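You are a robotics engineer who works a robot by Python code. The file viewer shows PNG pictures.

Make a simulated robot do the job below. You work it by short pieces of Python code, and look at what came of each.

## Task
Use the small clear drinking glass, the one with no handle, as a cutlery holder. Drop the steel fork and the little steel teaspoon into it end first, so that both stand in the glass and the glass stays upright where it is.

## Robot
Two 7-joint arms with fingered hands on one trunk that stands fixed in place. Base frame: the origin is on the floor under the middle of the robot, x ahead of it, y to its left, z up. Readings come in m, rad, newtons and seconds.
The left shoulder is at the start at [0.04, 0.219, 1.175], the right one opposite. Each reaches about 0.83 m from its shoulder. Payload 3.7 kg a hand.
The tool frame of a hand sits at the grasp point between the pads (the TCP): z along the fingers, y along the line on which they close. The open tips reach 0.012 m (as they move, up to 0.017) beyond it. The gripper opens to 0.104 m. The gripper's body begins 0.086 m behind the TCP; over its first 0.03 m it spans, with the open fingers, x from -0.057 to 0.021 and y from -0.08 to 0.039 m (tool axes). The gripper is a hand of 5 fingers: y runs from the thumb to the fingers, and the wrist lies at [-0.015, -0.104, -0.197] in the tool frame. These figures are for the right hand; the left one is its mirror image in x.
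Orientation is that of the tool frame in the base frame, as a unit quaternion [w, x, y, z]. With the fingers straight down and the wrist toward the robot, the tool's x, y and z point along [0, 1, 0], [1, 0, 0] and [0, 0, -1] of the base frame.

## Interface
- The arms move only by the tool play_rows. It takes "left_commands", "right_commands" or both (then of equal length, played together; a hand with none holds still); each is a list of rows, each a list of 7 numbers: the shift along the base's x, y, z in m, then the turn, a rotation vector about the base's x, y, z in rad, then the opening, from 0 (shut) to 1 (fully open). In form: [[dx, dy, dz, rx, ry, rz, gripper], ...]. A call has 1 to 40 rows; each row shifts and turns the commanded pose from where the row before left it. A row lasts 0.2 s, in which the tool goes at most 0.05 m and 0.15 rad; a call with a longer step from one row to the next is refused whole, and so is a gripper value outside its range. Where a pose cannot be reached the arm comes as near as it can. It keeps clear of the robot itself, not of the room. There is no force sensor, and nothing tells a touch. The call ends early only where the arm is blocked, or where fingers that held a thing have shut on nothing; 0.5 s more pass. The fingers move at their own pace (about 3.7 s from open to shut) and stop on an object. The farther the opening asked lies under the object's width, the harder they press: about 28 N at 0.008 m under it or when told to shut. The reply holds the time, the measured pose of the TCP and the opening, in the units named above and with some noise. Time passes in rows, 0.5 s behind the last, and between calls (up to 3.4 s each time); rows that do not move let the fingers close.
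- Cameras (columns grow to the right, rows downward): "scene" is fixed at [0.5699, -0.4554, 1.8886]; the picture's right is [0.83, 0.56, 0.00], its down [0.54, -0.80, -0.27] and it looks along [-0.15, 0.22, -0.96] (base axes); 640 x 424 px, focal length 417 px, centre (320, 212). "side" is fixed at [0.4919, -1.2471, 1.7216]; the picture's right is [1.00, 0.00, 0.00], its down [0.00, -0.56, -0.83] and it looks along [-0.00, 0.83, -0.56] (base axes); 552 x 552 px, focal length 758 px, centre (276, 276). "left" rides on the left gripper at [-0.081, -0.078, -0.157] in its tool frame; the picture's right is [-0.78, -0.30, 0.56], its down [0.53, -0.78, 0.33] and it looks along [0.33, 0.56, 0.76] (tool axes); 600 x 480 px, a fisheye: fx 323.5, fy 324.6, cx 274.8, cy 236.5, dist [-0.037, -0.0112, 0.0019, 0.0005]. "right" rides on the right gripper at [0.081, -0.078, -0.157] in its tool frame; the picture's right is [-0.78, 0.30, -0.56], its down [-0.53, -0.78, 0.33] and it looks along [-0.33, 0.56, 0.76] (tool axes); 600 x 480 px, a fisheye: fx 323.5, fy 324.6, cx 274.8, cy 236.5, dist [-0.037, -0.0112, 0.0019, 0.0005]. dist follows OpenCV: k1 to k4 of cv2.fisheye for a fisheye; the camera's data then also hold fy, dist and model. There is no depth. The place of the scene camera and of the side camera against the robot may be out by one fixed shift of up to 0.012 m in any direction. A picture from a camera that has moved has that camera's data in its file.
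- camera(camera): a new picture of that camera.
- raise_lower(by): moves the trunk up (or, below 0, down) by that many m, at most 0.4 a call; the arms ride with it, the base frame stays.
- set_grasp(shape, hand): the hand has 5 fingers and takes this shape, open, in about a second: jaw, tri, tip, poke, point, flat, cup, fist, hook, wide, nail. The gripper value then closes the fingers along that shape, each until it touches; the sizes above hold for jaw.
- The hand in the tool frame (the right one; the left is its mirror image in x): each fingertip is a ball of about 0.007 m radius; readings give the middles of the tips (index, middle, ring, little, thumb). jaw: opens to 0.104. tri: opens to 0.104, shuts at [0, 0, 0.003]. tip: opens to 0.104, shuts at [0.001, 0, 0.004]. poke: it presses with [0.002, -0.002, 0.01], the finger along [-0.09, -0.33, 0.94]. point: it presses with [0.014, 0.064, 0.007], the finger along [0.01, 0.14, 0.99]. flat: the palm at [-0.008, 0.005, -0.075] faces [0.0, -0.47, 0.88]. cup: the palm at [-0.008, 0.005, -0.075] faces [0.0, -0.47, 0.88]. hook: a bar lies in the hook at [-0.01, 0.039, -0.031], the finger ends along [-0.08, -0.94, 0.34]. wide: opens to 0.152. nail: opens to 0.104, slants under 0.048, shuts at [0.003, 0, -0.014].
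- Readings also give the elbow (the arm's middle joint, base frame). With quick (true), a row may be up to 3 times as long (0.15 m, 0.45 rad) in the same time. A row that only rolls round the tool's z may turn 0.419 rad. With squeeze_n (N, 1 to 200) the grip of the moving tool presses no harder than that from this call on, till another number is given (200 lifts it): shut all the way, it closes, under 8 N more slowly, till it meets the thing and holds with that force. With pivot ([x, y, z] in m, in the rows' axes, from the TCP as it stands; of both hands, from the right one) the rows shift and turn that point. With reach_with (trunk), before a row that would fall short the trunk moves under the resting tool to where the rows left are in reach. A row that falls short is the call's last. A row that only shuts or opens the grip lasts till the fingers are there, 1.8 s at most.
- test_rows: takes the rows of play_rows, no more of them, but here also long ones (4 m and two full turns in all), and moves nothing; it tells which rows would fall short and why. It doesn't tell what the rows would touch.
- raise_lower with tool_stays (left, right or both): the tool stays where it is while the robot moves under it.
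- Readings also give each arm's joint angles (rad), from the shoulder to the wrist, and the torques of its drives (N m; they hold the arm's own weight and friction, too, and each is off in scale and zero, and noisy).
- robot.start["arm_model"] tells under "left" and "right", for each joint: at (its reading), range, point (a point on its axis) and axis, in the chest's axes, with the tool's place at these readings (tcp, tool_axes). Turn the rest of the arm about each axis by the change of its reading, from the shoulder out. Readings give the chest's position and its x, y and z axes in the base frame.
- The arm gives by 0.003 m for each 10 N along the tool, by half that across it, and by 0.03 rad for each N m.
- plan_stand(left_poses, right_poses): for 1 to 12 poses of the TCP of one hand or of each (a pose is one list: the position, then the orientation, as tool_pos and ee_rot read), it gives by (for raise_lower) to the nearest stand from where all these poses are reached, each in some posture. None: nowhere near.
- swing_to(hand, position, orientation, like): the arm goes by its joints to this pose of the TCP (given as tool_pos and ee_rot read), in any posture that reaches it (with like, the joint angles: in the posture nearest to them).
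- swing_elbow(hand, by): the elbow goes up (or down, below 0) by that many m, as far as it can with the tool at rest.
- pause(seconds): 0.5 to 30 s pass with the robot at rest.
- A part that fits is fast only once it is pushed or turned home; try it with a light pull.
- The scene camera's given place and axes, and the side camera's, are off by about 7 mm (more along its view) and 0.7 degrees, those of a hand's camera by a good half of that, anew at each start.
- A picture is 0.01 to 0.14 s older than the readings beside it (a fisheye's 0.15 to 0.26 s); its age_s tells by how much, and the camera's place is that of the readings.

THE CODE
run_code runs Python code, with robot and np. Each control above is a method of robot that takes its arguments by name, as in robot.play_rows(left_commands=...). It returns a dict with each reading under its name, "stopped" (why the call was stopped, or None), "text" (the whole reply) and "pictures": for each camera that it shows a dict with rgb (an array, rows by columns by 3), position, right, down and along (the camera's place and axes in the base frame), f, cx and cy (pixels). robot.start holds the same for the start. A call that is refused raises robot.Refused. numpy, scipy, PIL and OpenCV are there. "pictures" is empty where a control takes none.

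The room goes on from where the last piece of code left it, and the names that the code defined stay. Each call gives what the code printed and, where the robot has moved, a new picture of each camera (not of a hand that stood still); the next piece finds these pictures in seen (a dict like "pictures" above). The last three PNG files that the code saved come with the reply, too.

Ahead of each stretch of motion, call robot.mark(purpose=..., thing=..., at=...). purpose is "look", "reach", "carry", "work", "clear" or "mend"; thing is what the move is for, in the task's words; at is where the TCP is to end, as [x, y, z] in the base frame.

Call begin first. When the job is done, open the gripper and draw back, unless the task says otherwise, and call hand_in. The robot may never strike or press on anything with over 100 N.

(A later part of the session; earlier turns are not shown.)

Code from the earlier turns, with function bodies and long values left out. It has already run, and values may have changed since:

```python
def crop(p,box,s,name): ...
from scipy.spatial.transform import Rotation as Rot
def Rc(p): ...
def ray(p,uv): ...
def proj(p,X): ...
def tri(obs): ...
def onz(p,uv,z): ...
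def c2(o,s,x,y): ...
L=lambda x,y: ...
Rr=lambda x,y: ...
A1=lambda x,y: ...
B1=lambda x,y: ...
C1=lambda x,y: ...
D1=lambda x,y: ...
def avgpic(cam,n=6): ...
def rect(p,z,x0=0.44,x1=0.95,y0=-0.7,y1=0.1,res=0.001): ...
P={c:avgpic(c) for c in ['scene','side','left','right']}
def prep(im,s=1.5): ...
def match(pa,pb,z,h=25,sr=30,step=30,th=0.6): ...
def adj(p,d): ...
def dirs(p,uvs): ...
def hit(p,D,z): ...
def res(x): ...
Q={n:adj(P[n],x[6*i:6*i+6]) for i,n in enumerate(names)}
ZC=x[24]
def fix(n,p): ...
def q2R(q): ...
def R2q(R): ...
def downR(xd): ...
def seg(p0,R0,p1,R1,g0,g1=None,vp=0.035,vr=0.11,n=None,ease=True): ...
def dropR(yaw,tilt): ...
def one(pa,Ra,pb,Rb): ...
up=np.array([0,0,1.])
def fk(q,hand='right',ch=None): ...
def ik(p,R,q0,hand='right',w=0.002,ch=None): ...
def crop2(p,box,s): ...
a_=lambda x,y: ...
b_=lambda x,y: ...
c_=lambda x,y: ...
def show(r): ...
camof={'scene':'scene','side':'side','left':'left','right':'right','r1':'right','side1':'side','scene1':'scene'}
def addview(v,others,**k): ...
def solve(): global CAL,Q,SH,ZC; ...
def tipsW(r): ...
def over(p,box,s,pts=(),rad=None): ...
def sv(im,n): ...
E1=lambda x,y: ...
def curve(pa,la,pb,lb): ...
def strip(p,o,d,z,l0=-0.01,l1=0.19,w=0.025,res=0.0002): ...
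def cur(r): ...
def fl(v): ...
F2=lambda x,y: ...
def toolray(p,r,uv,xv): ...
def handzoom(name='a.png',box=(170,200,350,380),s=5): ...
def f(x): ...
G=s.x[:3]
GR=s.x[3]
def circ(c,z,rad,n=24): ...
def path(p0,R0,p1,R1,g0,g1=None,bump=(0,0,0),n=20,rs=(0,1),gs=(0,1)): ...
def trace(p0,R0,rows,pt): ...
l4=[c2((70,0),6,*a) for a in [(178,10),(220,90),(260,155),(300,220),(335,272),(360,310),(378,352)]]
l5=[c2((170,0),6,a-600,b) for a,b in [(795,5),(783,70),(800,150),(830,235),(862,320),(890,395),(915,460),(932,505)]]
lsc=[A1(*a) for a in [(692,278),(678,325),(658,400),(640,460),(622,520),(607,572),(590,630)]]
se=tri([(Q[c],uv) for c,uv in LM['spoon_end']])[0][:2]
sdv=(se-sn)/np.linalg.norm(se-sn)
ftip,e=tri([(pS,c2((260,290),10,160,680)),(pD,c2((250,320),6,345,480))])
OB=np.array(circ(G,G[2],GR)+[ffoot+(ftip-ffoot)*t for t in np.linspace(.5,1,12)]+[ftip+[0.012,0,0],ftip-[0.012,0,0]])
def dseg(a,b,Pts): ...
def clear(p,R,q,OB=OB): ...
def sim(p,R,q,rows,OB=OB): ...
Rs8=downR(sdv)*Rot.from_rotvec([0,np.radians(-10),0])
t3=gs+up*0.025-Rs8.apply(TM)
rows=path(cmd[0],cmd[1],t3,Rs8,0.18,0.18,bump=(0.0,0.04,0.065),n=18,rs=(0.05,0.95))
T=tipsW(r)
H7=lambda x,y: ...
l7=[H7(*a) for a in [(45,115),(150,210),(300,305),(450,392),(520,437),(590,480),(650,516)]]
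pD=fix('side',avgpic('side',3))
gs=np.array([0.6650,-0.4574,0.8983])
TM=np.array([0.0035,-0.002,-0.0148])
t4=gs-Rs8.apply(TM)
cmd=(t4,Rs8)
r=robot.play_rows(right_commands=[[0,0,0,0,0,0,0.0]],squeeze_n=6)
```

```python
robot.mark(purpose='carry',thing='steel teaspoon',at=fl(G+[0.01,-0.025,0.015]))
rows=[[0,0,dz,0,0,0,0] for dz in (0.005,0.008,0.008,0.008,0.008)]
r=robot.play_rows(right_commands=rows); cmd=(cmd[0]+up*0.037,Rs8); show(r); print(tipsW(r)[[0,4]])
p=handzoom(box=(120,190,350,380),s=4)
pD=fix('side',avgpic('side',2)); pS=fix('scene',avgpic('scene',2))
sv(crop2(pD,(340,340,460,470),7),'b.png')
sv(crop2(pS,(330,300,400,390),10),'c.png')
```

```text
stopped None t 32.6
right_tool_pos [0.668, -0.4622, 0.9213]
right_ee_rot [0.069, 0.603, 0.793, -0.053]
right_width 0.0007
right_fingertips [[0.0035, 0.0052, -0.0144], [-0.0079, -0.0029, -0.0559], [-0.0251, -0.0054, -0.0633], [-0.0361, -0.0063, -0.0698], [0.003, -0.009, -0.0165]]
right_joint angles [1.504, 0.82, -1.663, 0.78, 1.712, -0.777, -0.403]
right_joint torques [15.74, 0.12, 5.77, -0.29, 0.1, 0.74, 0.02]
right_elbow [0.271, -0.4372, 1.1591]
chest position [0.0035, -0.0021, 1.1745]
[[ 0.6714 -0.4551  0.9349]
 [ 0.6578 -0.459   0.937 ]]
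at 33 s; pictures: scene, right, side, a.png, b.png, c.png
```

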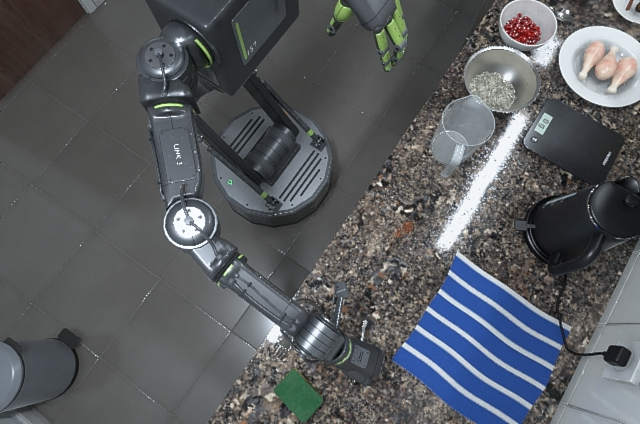

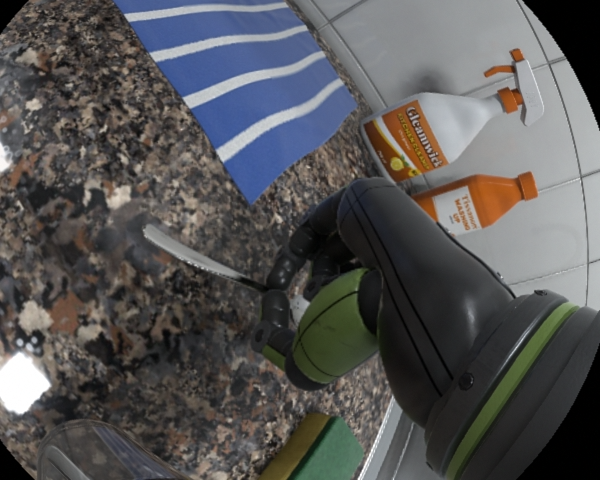

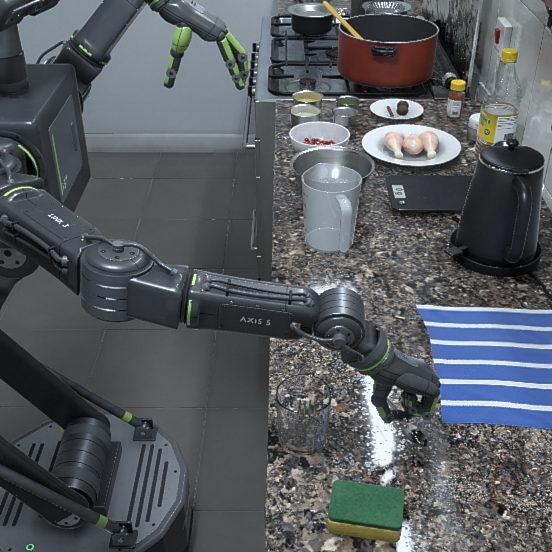

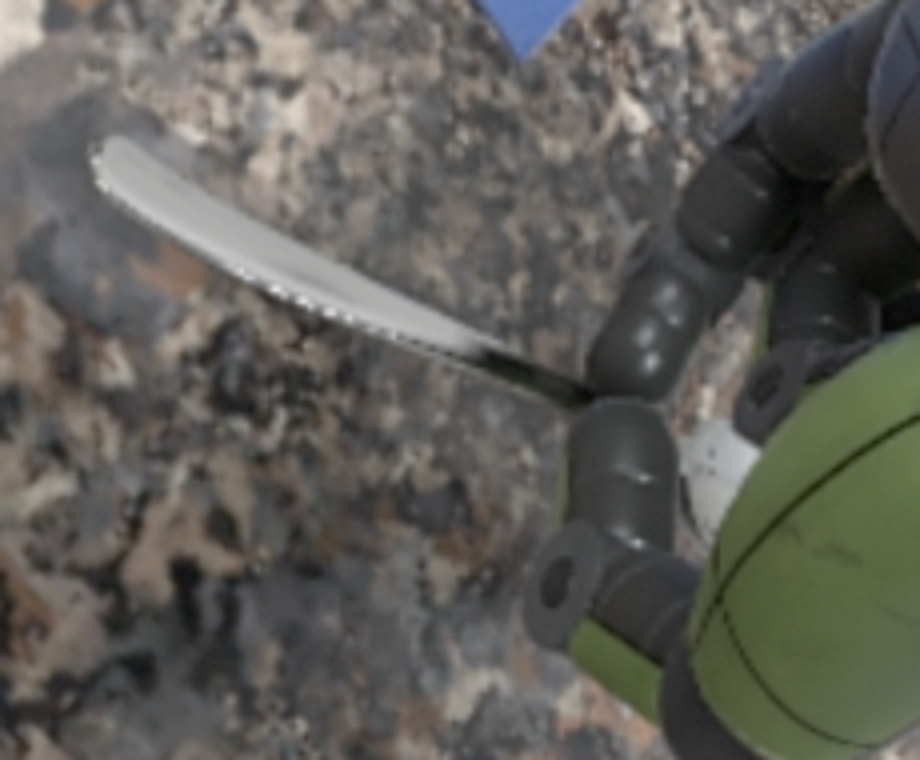

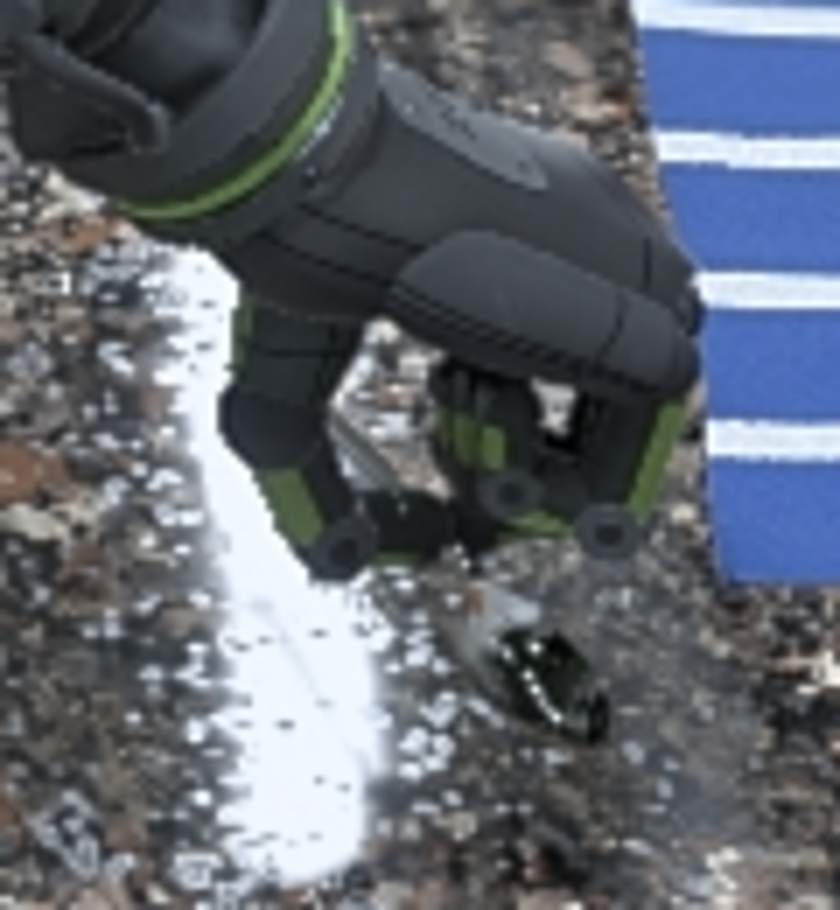

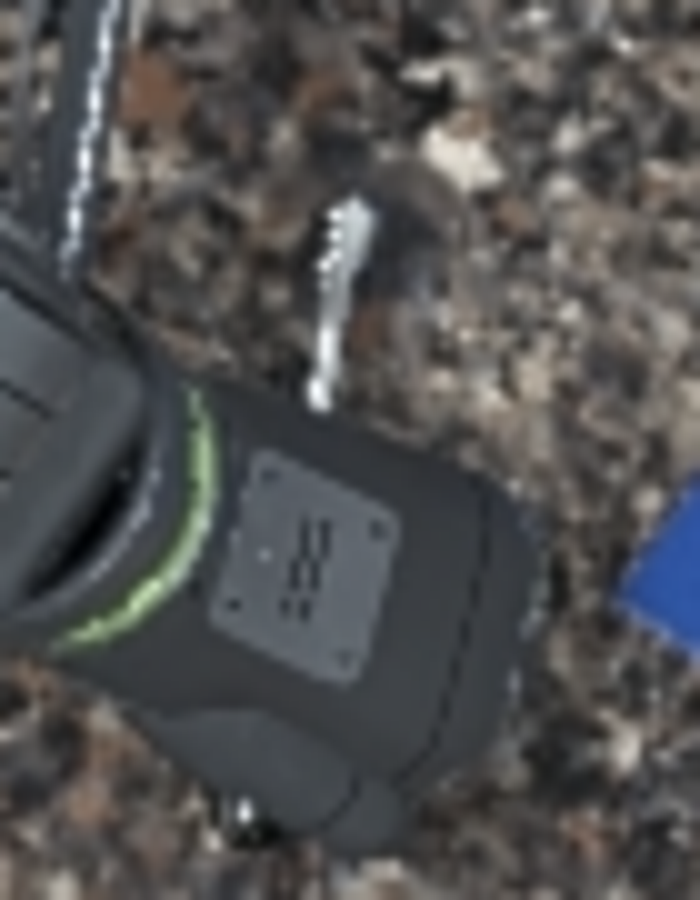

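```python
X,e=tri([(fix('right',p),c2((120,190),4,92,152)),(pS,c2((330,300),10,356,197))]); print(X,e)
pp,R=cur(r); endT=R.inv().apply(X-pp); pinT=np.array(r['right_fingertips'])[[0,4]].mean(0); print('end in tool',endT,pinT,np.linalg.norm(endT-pinT))
bowlT=pinT-(endT-pinT)/np.linalg.norm(endT-pinT)*0.06+[0,0,0.012]
want=np.array([-0.04,0.27,-0.96]); want/=np.linalg.norm(want)
R_=dropR(92,70); dv=R_.apply(endT-pinT); dv/=np.linalg.norm(dv); ax=np.cross(dv,want); print(dv,np.degrees(np.arcsin(np.linalg.norm(ax))))
Rg2=Rot.from_rotvec(ax/np.linalg.norm(ax)*np.arcsin(np.linalg.norm(ax)))*R_; print(Rg2.as_matrix())
t5=np.array([0.5335,-0.453,G[2]+0.02])-Rg2.apply(endT)
t6=np.array([0.5335,-0.447,0.920])-Rg2.apply(endT)
rows=path(cmd[0],cmd[1],t5,Rg2,0,bump=(0.01,0.01,0.04),n=18)
rows2=path(t5,Rg2,t6,Rg2,0,n=8)
print(sim(*cmd,r['right_joint angles'],rows+rows2))
for nm,v in (('end',endT),('bowl',bowlT)):
    tr=trace(*cmd,rows+rows2,v); print(nm,np.round([np.linalg.norm(OB-a,axis=1).min() for a in tr],3))
print(trace(*cmd,rows,endT)[::2]); print(t6+Rg2.apply(pinT), t6+Rg2.apply([0.081,-0.078,-0.157]))
print(robot.test_rows(right_commands=rows+rows2)['text'])
```

```text
[ 0.6344 -0.3855  0.9257] [[0.2, 0.4], [0.1, -0.1]]
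end in tool [ 0.0809 -0.0118 -0.0187] [ 0.0033 -0.0019 -0.0155] 0.07835105112835228
[-0.14    0.3729 -0.9173] 8.590275283070204
[[ 0.0886  0.9953  0.039 ]
 [ 0.2349  0.0172 -0.9719]
 [-0.968   0.0953 -0.2323]]
({'fore': (np.float64(0.063), 0), 'wrist': (np.float64(0.054), 0), 'palm': (np.float64(0.013), 25), 'cam': (np.float64(0.081), 0), 'thumb': (np.float64(0.008), 25), 'index': (np.float64(0.012), 25), 'curl': (np.float64(0.014), 25)}, array([ 1.7094,  0.953 , -2.1999,  1.7835,  0.144 , -1.6132,  0.752 ]), np.float64(8.185323479799231e-08))
end [0.108 0.105 0.1   0.094 0.086 0.08  0.073 0.066 0.059 0.052 0.044 0.037 0.03  0.025 0.026 0.028 0.031 0.032 0.03  0.025 0.024 0.03  0.038 0.049
 0.058 0.061]
bowl [0.145 0.14  0.133 0.125 0.119 0.117 0.118 0.11  0.104 0.099 0.096 0.094 0.092 0.091 0.09  0.09  0.09  0.09  0.087 0.08  0.071 0.063 0.057 0.052
 0.047 0.045]
[[ 0.6344 -0.3857  0.9274]
 [ 0.6297 -0.3845  0.9406]
 [ 0.6196 -0.3845  0.9628]
 [ 0.6071 -0.3885  0.9817]
 [ 0.5931 -0.3968  0.9943]
 [ 0.5776 -0.409   1.0013]
 [ 0.5604 -0.425   1.0028]
 [ 0.5436 -0.4422  0.9999]
 [ 0.5346 -0.4518  0.997 ]]
[ 0.5366 -0.4682  0.9954] [ 0.4623 -0.3137  0.9457]
every row is in reach
right fingertips at the last pose, as now bent (base frame): [[0.543, -0.469, 0.995], [0.533, -0.431, 1.016], [0.529, -0.429, 1.033], [0.527, -0.425, 1.045], [0.529, -0.468, 0.995]]
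at 33 s; pictures: scene, side
```

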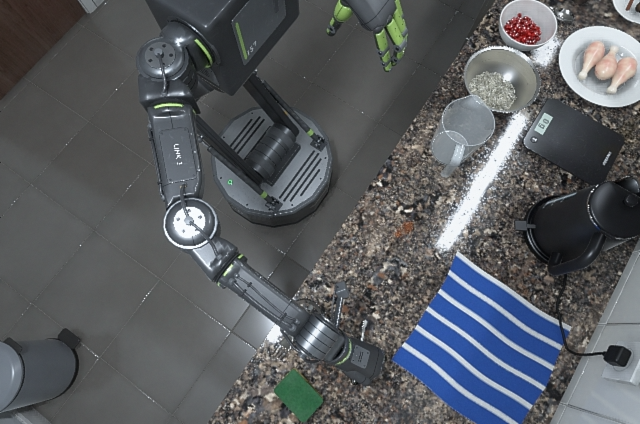

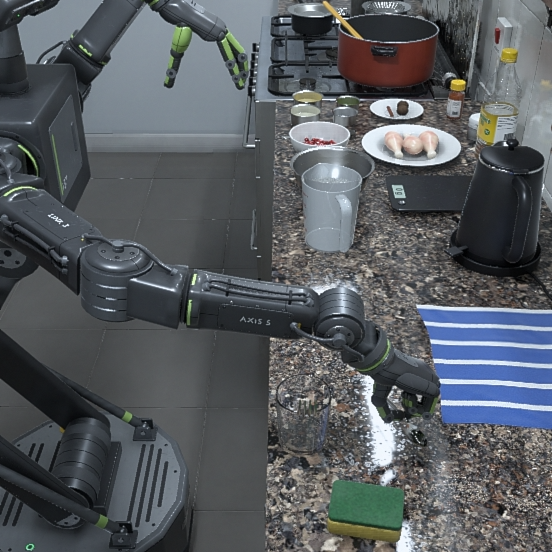

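```python
want=np.array([-0.07,0.32,-0.945]); want/=np.linalg.norm(want); ax=np.cross(dv,want)
Rg2=Rot.from_rotvec(ax/np.linalg.norm(ax)*np.arcsin(np.linalg.norm(ax)))*R_
t5=np.array([0.532,-0.451,G[2]+0.02])-Rg2.apply(endT)
t6=np.array([0.532,-0.446,0.920])-Rg2.apply(endT)
rows=path(cmd[0],cmd[1],t5,Rg2,0,bump=(0.01,0.01,0.04),n=18)
robot.mark(purpose='carry',thing='steel teaspoon',at=fl(t6))
r=robot.play_rows(right_commands=rows); cmd=(t5,Rg2); show(r); print(t5)
p=handzoom(box=(0,100,350,380),s=3)
pp,R=cur(r); Xe=pp+R.apply(endT); print(Xe,proj(fix('right',p),Xe))
pD=fix('side',avgpic('side',2))
sv(over(pD,(250,270,370,470),5,[Xe]),'b.png')
```

```text
stopped None t 36.4
right_tool_pos [0.5396, -0.4916, 1.0699]
right_ee_rot [0.444, 0.576, 0.556, -0.403]
right_width 0.0
right_fingertips [[0.004, 0.0041, -0.0122], [-0.0079, -0.0029, -0.0559], [-0.0251, -0.0054, -0.0633], [-0.0361, -0.0063, -0.0698], [0.0032, -0.009, -0.0157]]
right_joint angles [1.909, 1.035, -2.143, 1.854, 0.288, -1.574, 0.546]
right_joint torques [11.79, -3.53, 6.99, -0.5, -1.17, -0.43, 0.04]
right_elbow [0.2118, -0.4847, 1.2246]
chest position [0.0014, -0.0015, 1.1737]
[ 0.5398 -0.4918  1.0694]
[ 0.5319 -0.451   0.9969] [146.7806 228.0479]
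at 36 s; pictures: scene, right, side, a.png, b.png
```

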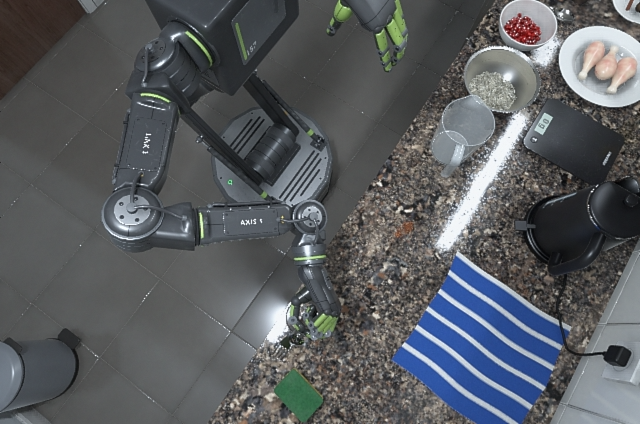

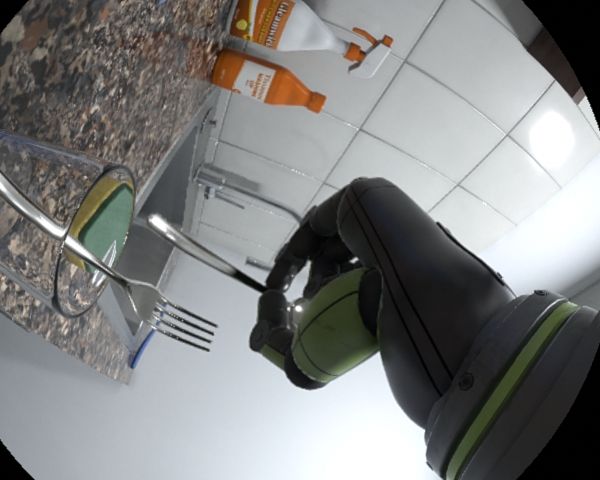

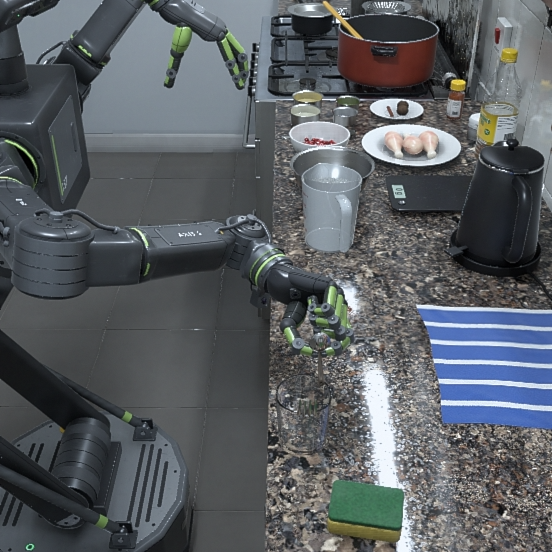

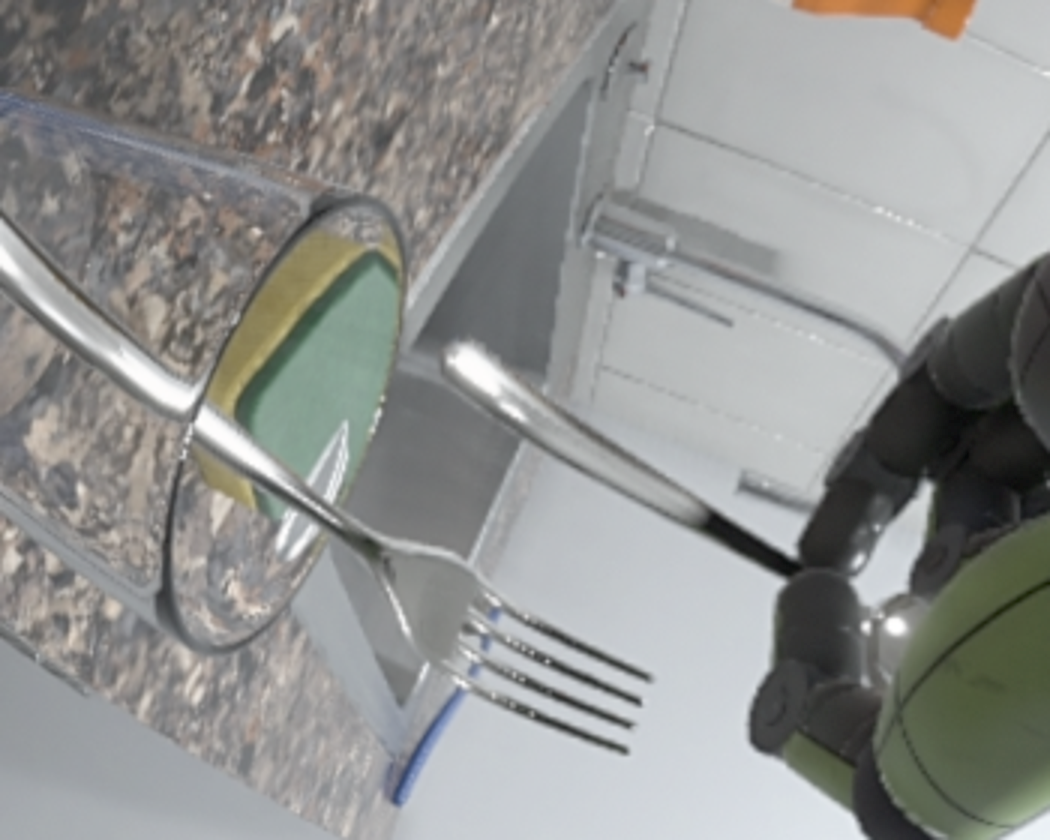

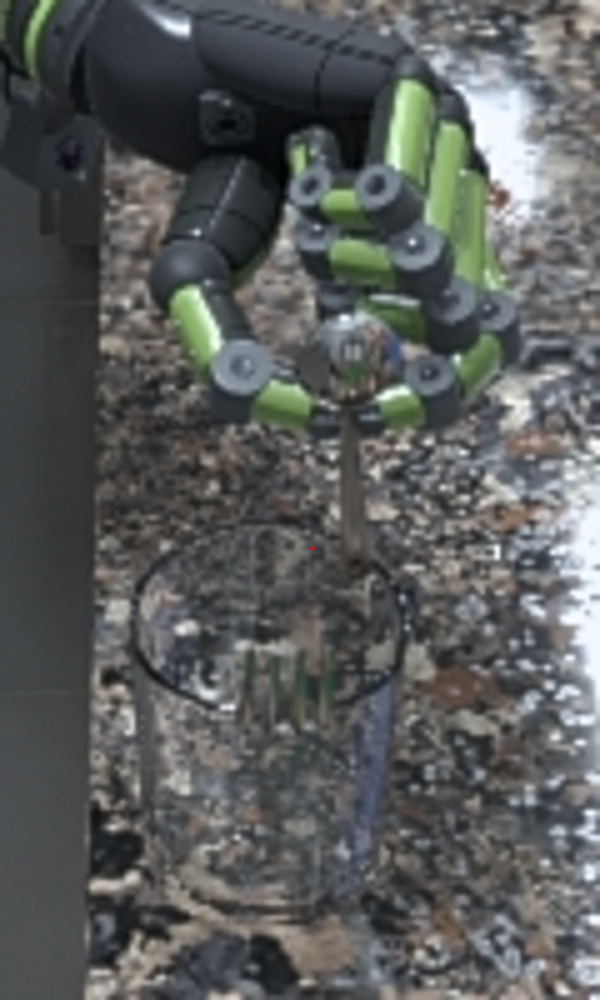

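```python
X,e=tri([(fix('right',p),c2((0,100),3,444,354)),(pD,c2((250,270),5,357,572))]); print(X,e)
pp,R=cur(r); endT=R.inv().apply(X-pp); pinT=np.array(r['right_fingertips'])[[0,4]].mean(0); print('end in tool',endT,np.linalg.norm(endT-pinT),'pinch',pp+R.apply(pinT),'dir',R.apply(endT-pinT))
p=handzoom(box=(0,100,350,380),s=3)
```

```text
[ 0.543  -0.4581  0.9932] [[2.5, -2.3], [-1.0, 0.7]]
end in tool [ 0.0831 -0.0011 -0.0105] 0.0795722053057129 pinch [ 0.537  -0.4772  1.0702] dir [ 0.006   0.0191 -0.077 ]
at 36 s; pictures: a.png
```

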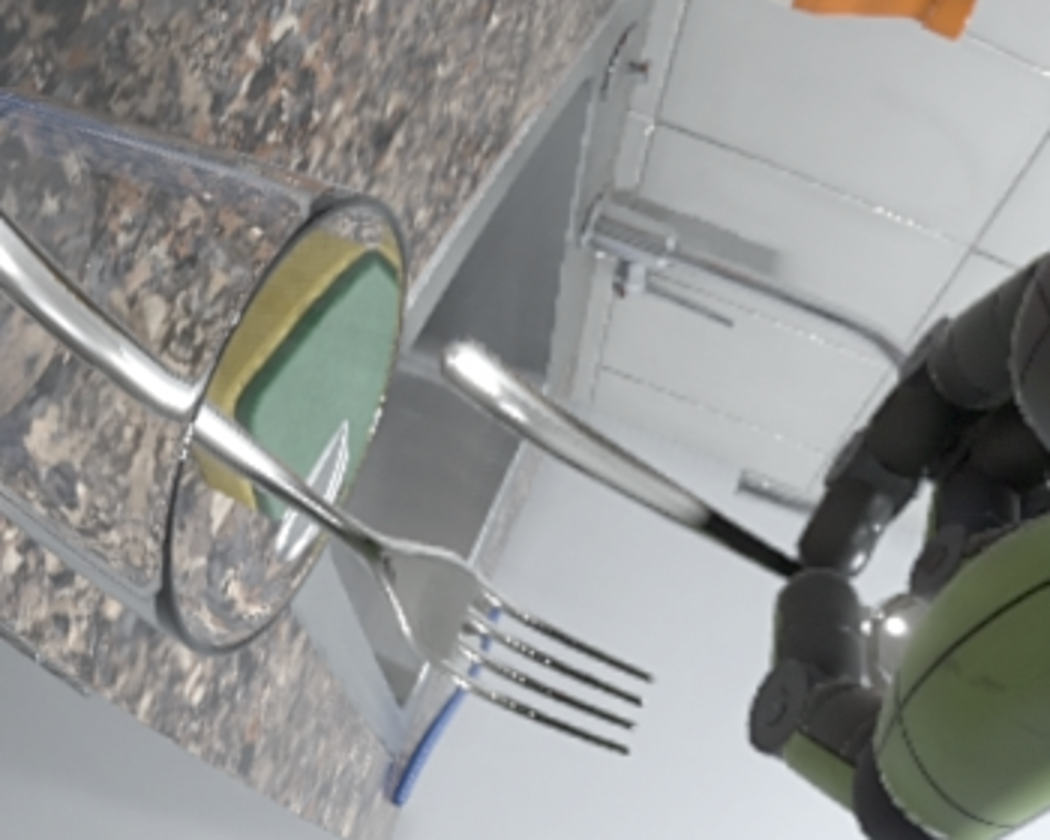

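```python
Rg3=Rot.from_rotvec([0,0.08,0])*Rg2
t6=np.array([0.5345,-0.467,0.9945])-Rg3.apply(pinT); print(t6+Rg3.apply(endT))
rows=path(cmd[0],cmd[1],t6,Rg3,0,n=8); print(sim(*cmd,r['right_joint angles'],rows))
robot.mark(purpose='carry',thing='steel teaspoon',at=fl(t6))
r=robot.play_rows(right_commands=rows); cmd=(t6,Rg3); show(r); print(t6,tipsW(r)[[0,4]])
p=handzoom(box=(40,120,370,400),s=3)
pp,R=cur(r); Xe=pp+R.apply(endT)
sv(over(fix('side',avgpic('side',2)),(250,320,370,470),6,[Xe]),'b.png')
```

```text
[ 0.5345 -0.4476  0.9173]
({'fore': (np.float64(0.125), 7), 'wrist': (np.float64(0.115), 7), 'palm': (np.float64(0.015), 7), 'cam': (np.float64(0.109), 7), 'thumb': (np.float64(0.012), 7), 'index': (np.float64(0.009), 7), 'curl': (np.float64(0.014), 7)}, array([ 1.7431,  0.9677, -2.1717,  1.7904,  0.2615, -1.5602,  0.6468]), np.float64(6.183494501337964e-08))
stopped None t 38.4
right_tool_pos [0.5372, -0.4815, 0.995]
right_ee_rot [0.421, 0.56, 0.574, -0.424]
right_width 0.0
right_fingertips [[0.004, 0.0041, -0.0122], [-0.0079, -0.0029, -0.0559], [-0.0251, -0.0054, -0.0633], [-0.0361, -0.0063, -0.0698], [0.0032, -0.009, -0.0157]]
right_joint angles [1.772, 0.967, -2.178, 1.806, 0.281, -1.574, 0.635]
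right_joint torques [12.75, -1.63, 6.62, -0.22, -0.98, -0.43, 0.11]
right_elbow [0.2306, -0.4705, 1.1952]
chest position [0.0017, -0.0026, 1.1707]
[ 0.5372 -0.4814  0.9939] [[ 0.5411 -0.4686  0.9946]
 [ 0.528  -0.4657  0.9966]]
at 38 s; pictures: scene, right, side, a.png, b.png
```

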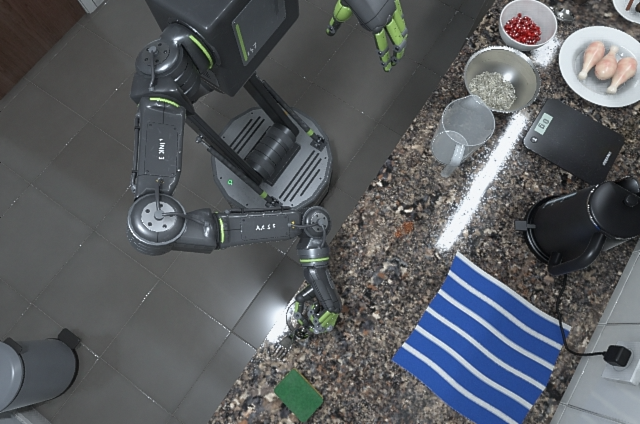

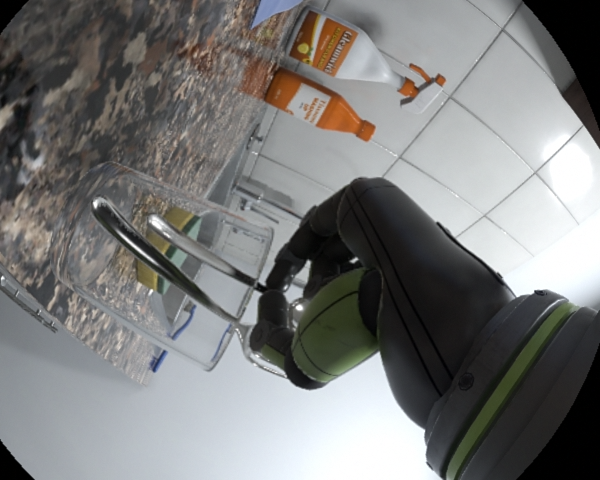

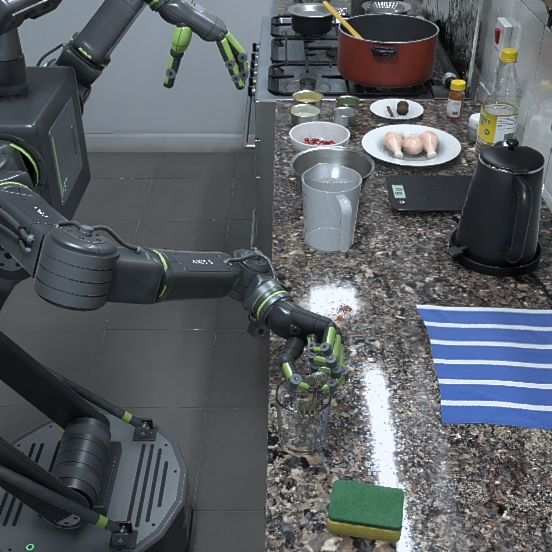

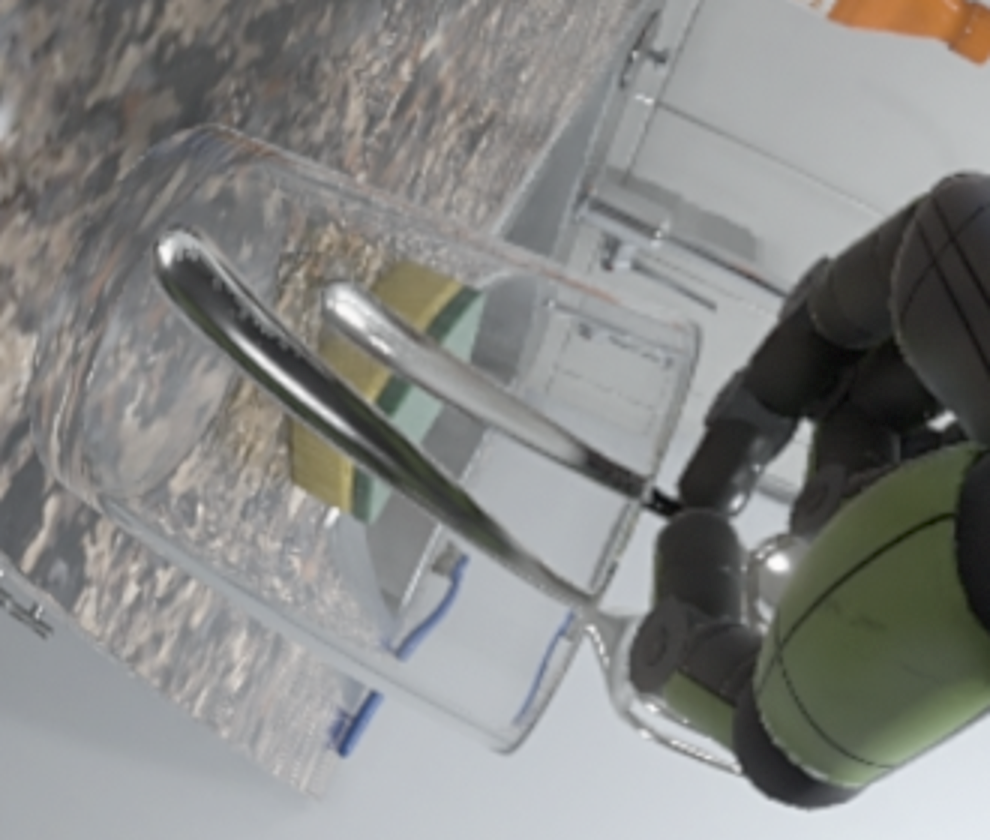

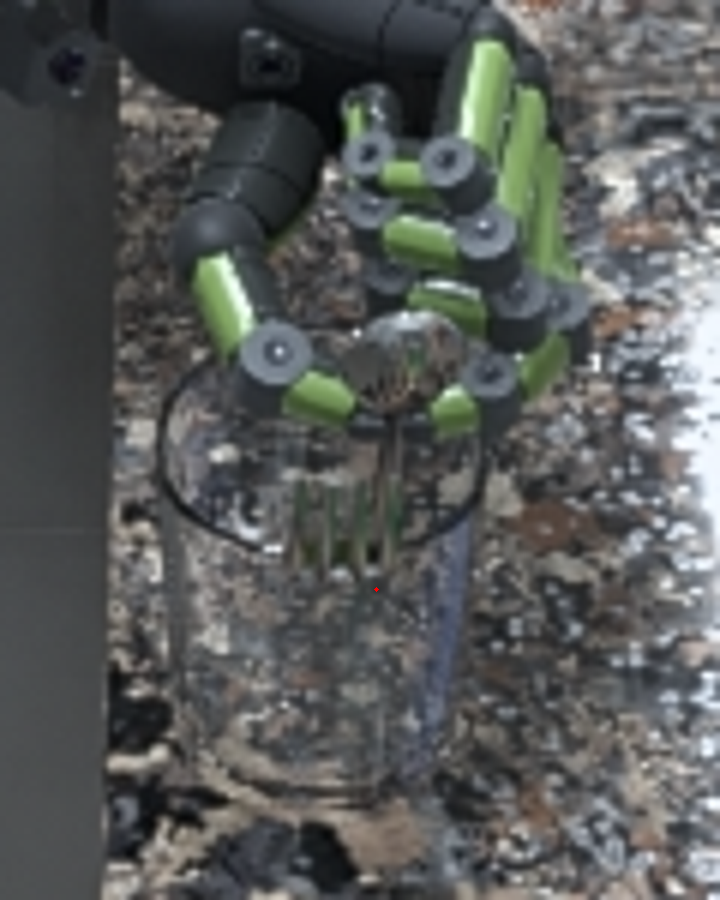

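```python
robot.mark(purpose='clear',thing='steel teaspoon',at=fl(cmd[0]))
r=robot.play_rows(right_commands=[[0,0,0,0,0,0,0.33]]); show(r)
p=handzoom(box=(40,120,370,400),s=3)
sv(crop2(avgpic('side',2),(250,320,370,470),6),'b.png')
sv(crop2(avgpic('scene',2),(260,285,350,370),10),'c.png')
```

```text
stopped None t 39.9
right_tool_pos [0.5375, -0.4815, 0.9949]
right_ee_rot [0.421, 0.56, 0.574, -0.424]
right_width 0.0333
right_fingertips [[0.002, 0.0248, -0.0138], [-0.0082, -0.0044, -0.0472], [-0.0245, -0.0049, -0.0569], [-0.037, -0.0077, -0.0619], [0.0021, -0.0256, -0.0153]]
right_joint angles [1.772, 0.967, -2.178, 1.805, 0.281, -1.574, 0.637]
right_joint torques [12.54, -1.52, 6.46, -0.3, -0.99, -0.47, 0.13]
right_elbow [0.2306, -0.4705, 1.1952]
chest position [0.0018, -0.0025, 1.1709]
at 40 s; pictures: scene, right, side, a.png, b.png, c.png
```

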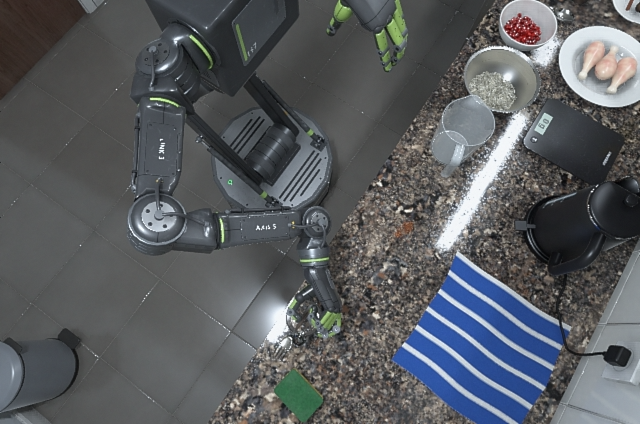

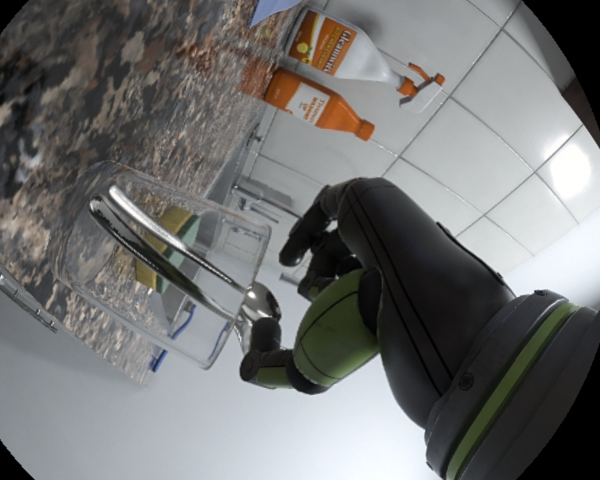

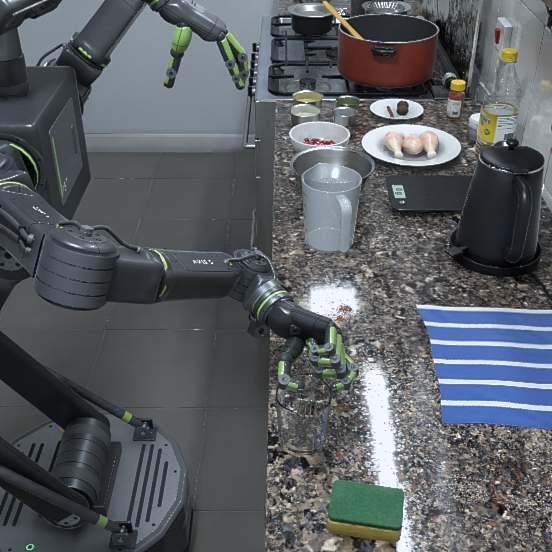

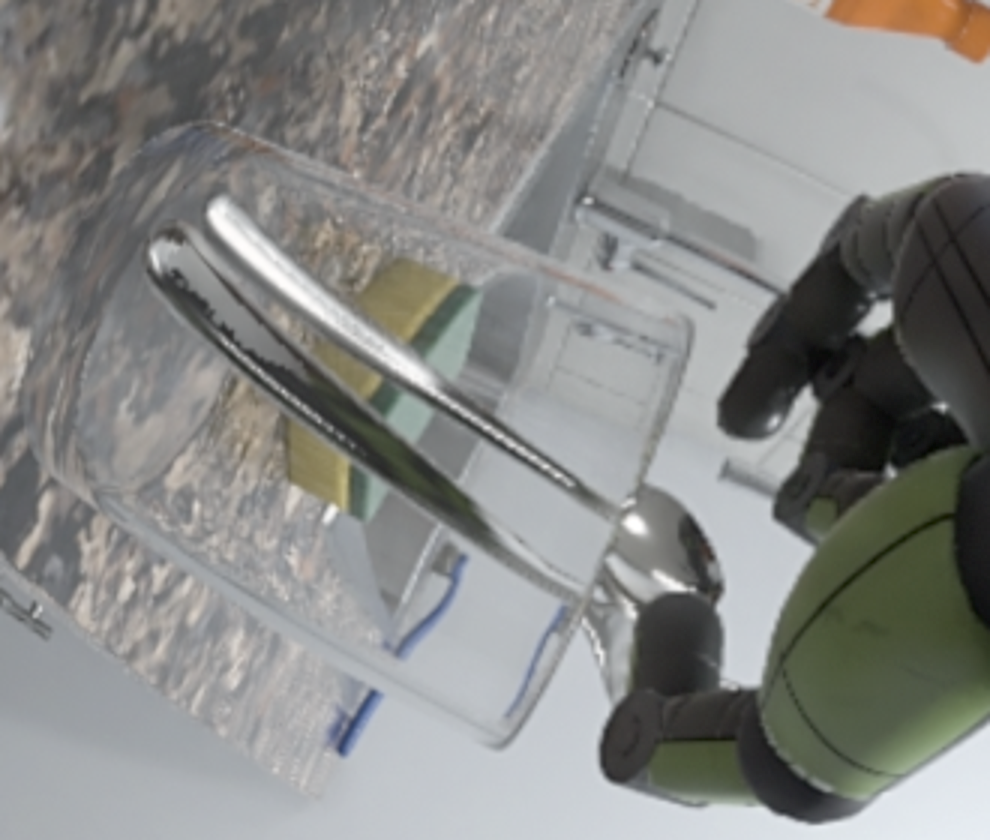

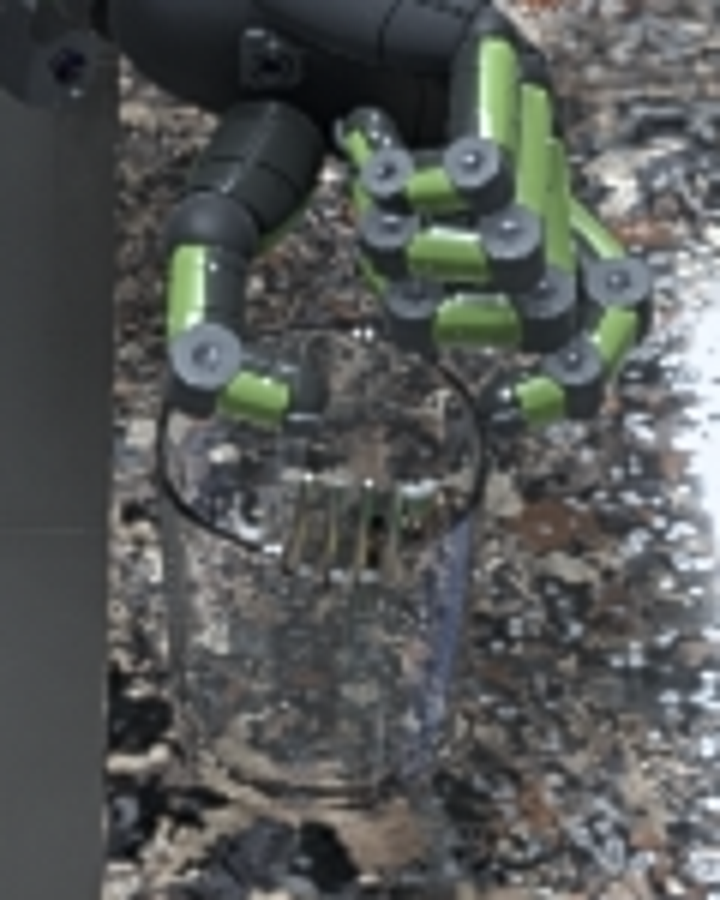

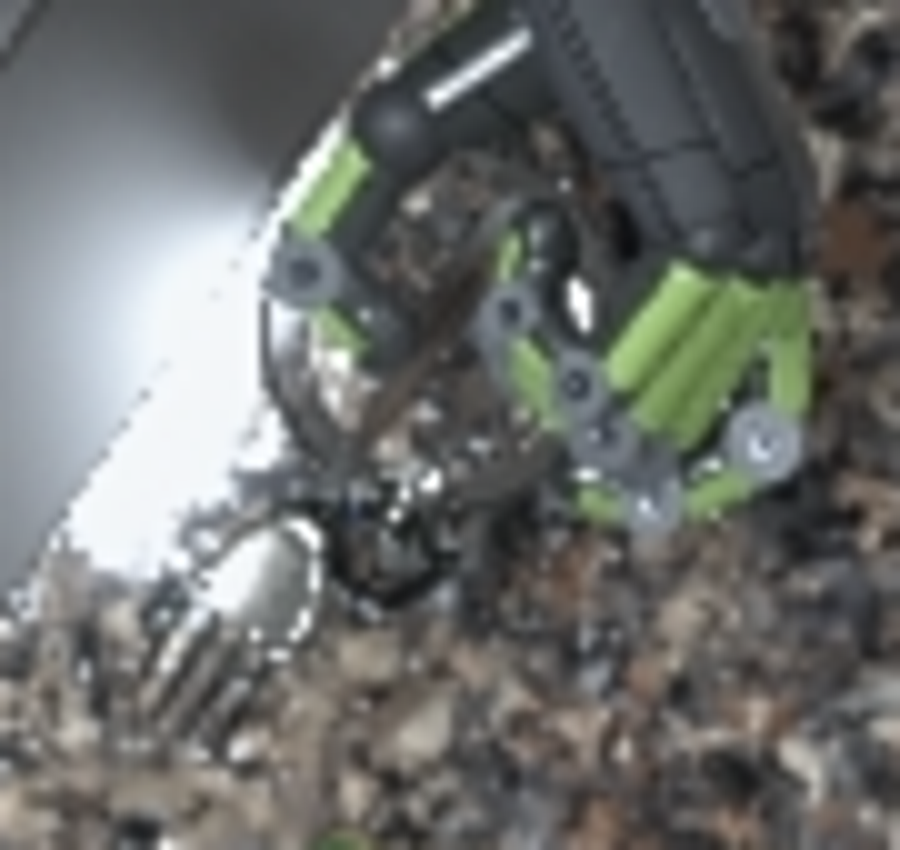

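```python
t7=cmd[0]+[-0.03,0.10,0.12]
rows=path(cmd[0],cmd[1],t7,cmd[1],0.33,1.0,n=10,gs=(0.1,0.8))
tr=robot.test_rows(right_commands=rows)['text']; print(tr)
if tr.startswith('every'):
    robot.mark(purpose='clear',thing='steel teaspoon',at=fl(t7))
    r=robot.play_rows(right_commands=rows); cmd=(t7,cmd[1]); show(r)
    p=avgpic('right',2); sv(crop2(p,(0,170,260,430),4),'a.png')
    sv(over(fix('side',avgpic('side',2)),(250,340,370,470),6,circ(G,G[2],GR)),'b.png')
    sv(over(fix('scene',avgpic('scene',2)),(260,285,350,370),10,circ(G,G[2],GR)),'c.png')
```

```text
every row is in reach
right fingertips at the last pose, as now bent (base frame): [[0.531, -0.368, 1.116], [0.503, -0.339, 1.136], [0.501, -0.334, 1.155], [0.499, -0.333, 1.168], [0.482, -0.367, 1.118]]
stopped None t 42.4
right_tool_pos [0.5079, -0.3811, 1.1153]
right_ee_rot [0.421, 0.56, 0.574, -0.424]
right_width 0.1
right_fingertips [[-0.0002, 0.0578, 0.0016], [-0.0082, -0.0044, -0.0472], [-0.025, -0.0068, -0.0556], [-0.0364, -0.0078, -0.0624], [-0.0004, -0.0598, 0.0006]]
right_joint angles [1.97, 0.84, -2.005, 2.016, 0.532, -1.911, 0.504]
right_joint torques [12.29, -2.64, 6.58, -1.01, -1.0, -0.35, 0.13]
right_elbow [0.2519, -0.4435, 1.2507]
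chest position [0.0011, -0.0021, 1.1706]
at 42 s; pictures: scene, right, side, a.png, b.png, c.png
```

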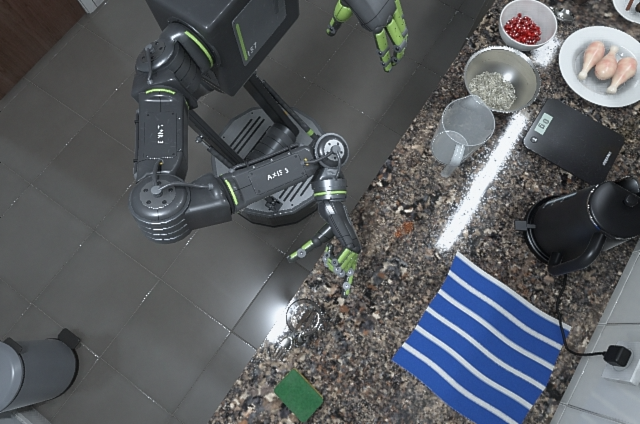

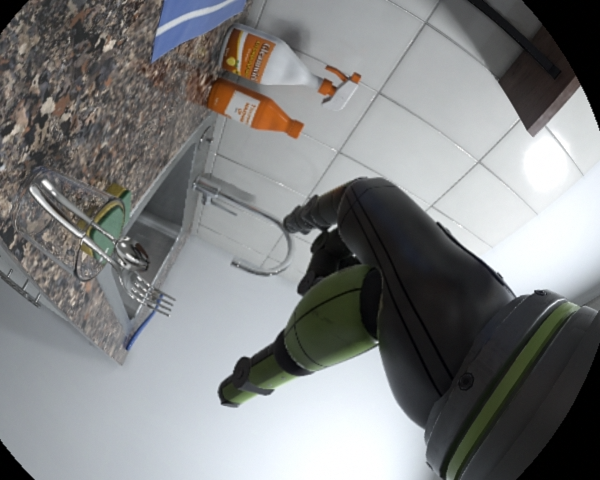

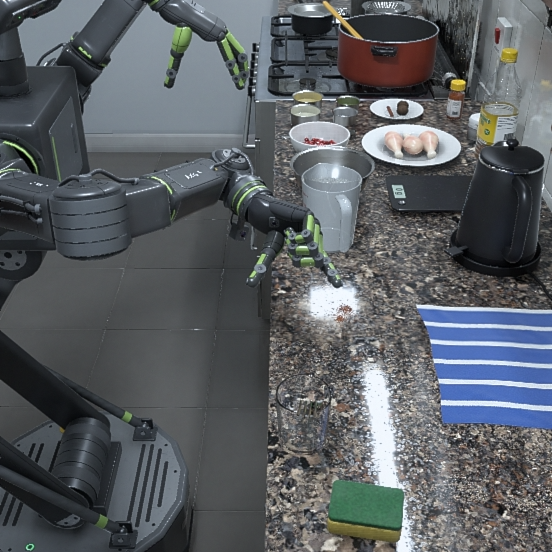

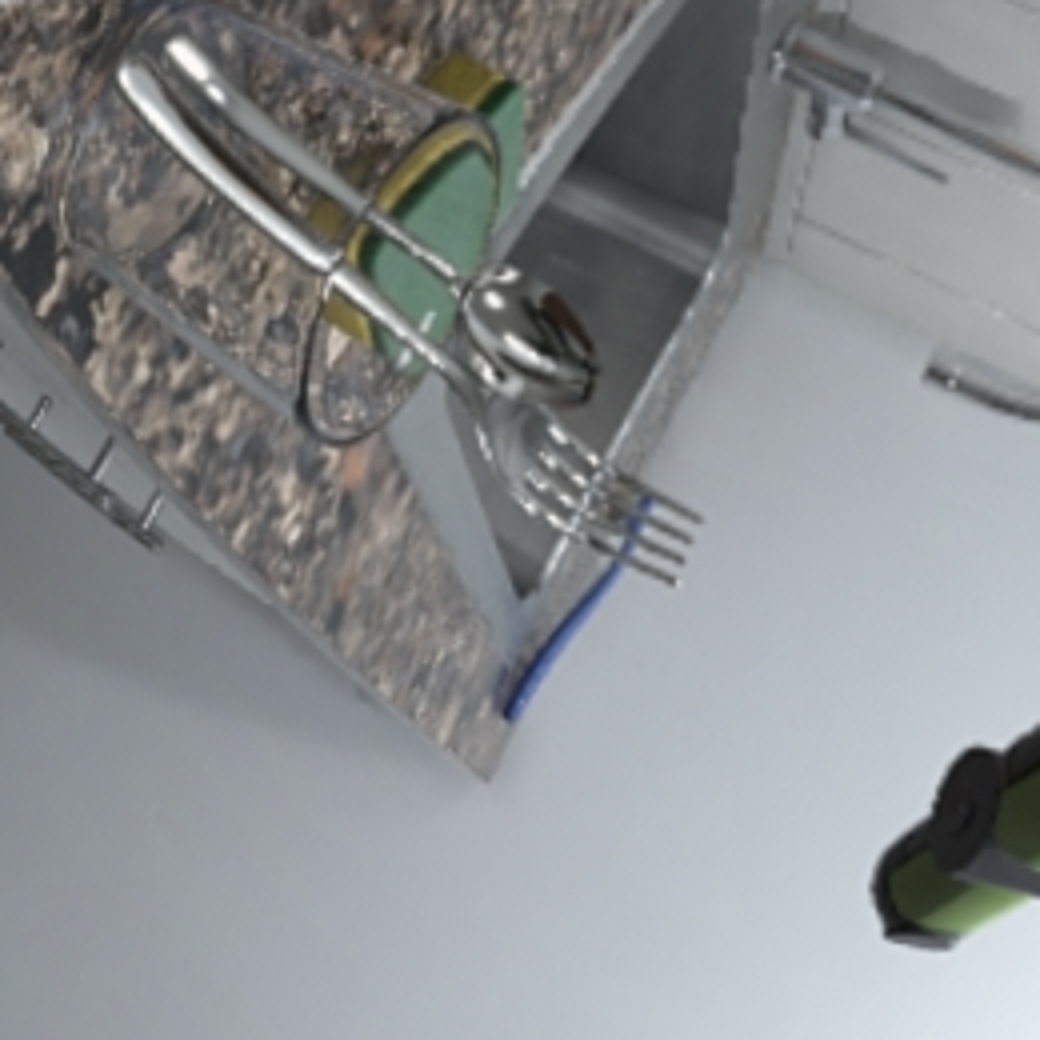

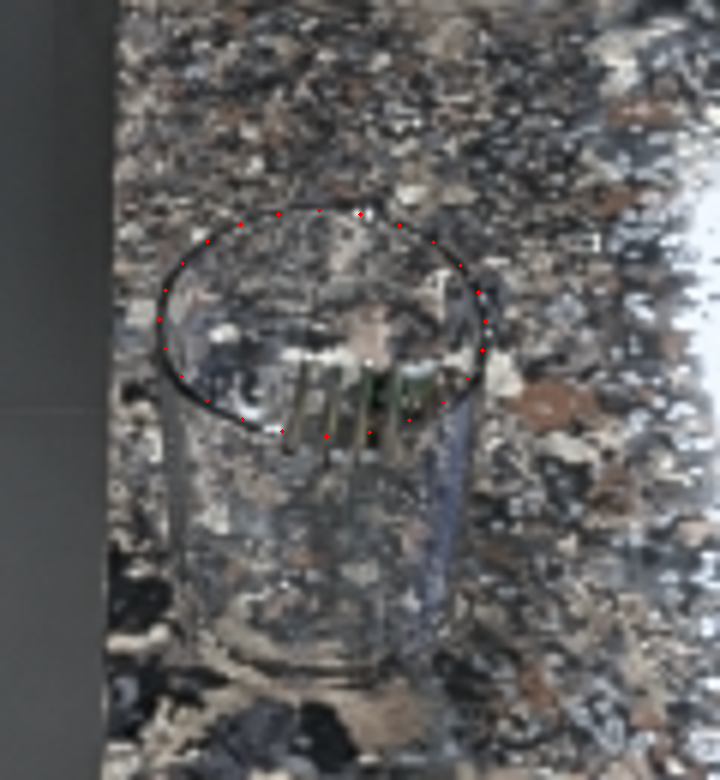

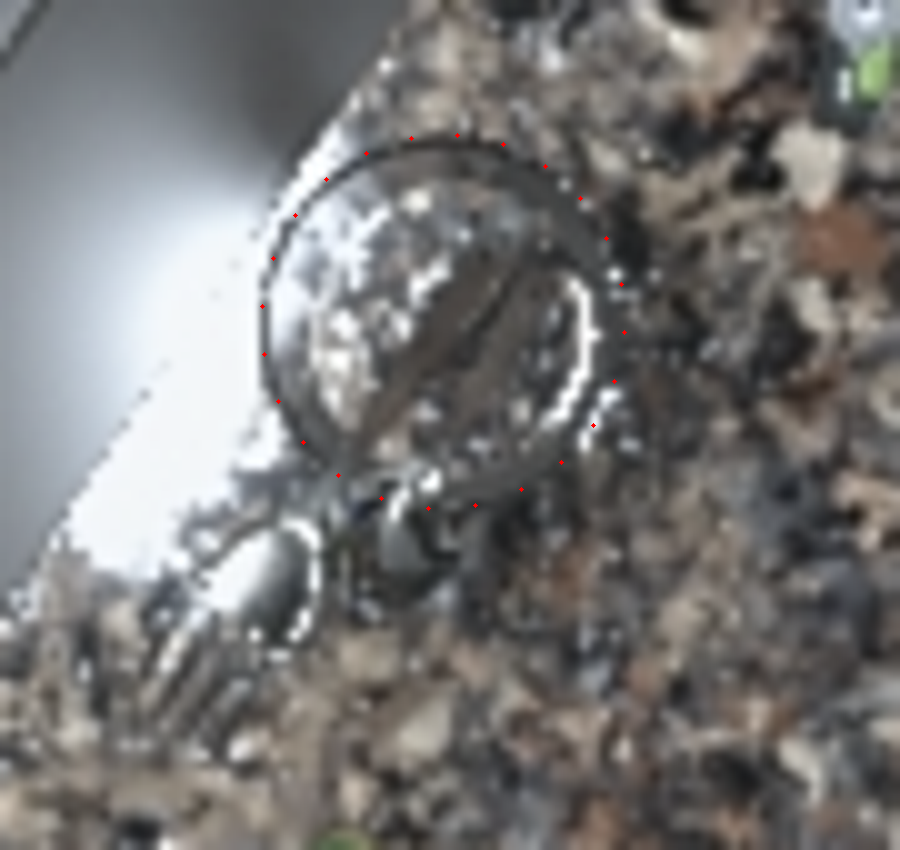

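Request:
hand_in()

```text
Handed in.
```

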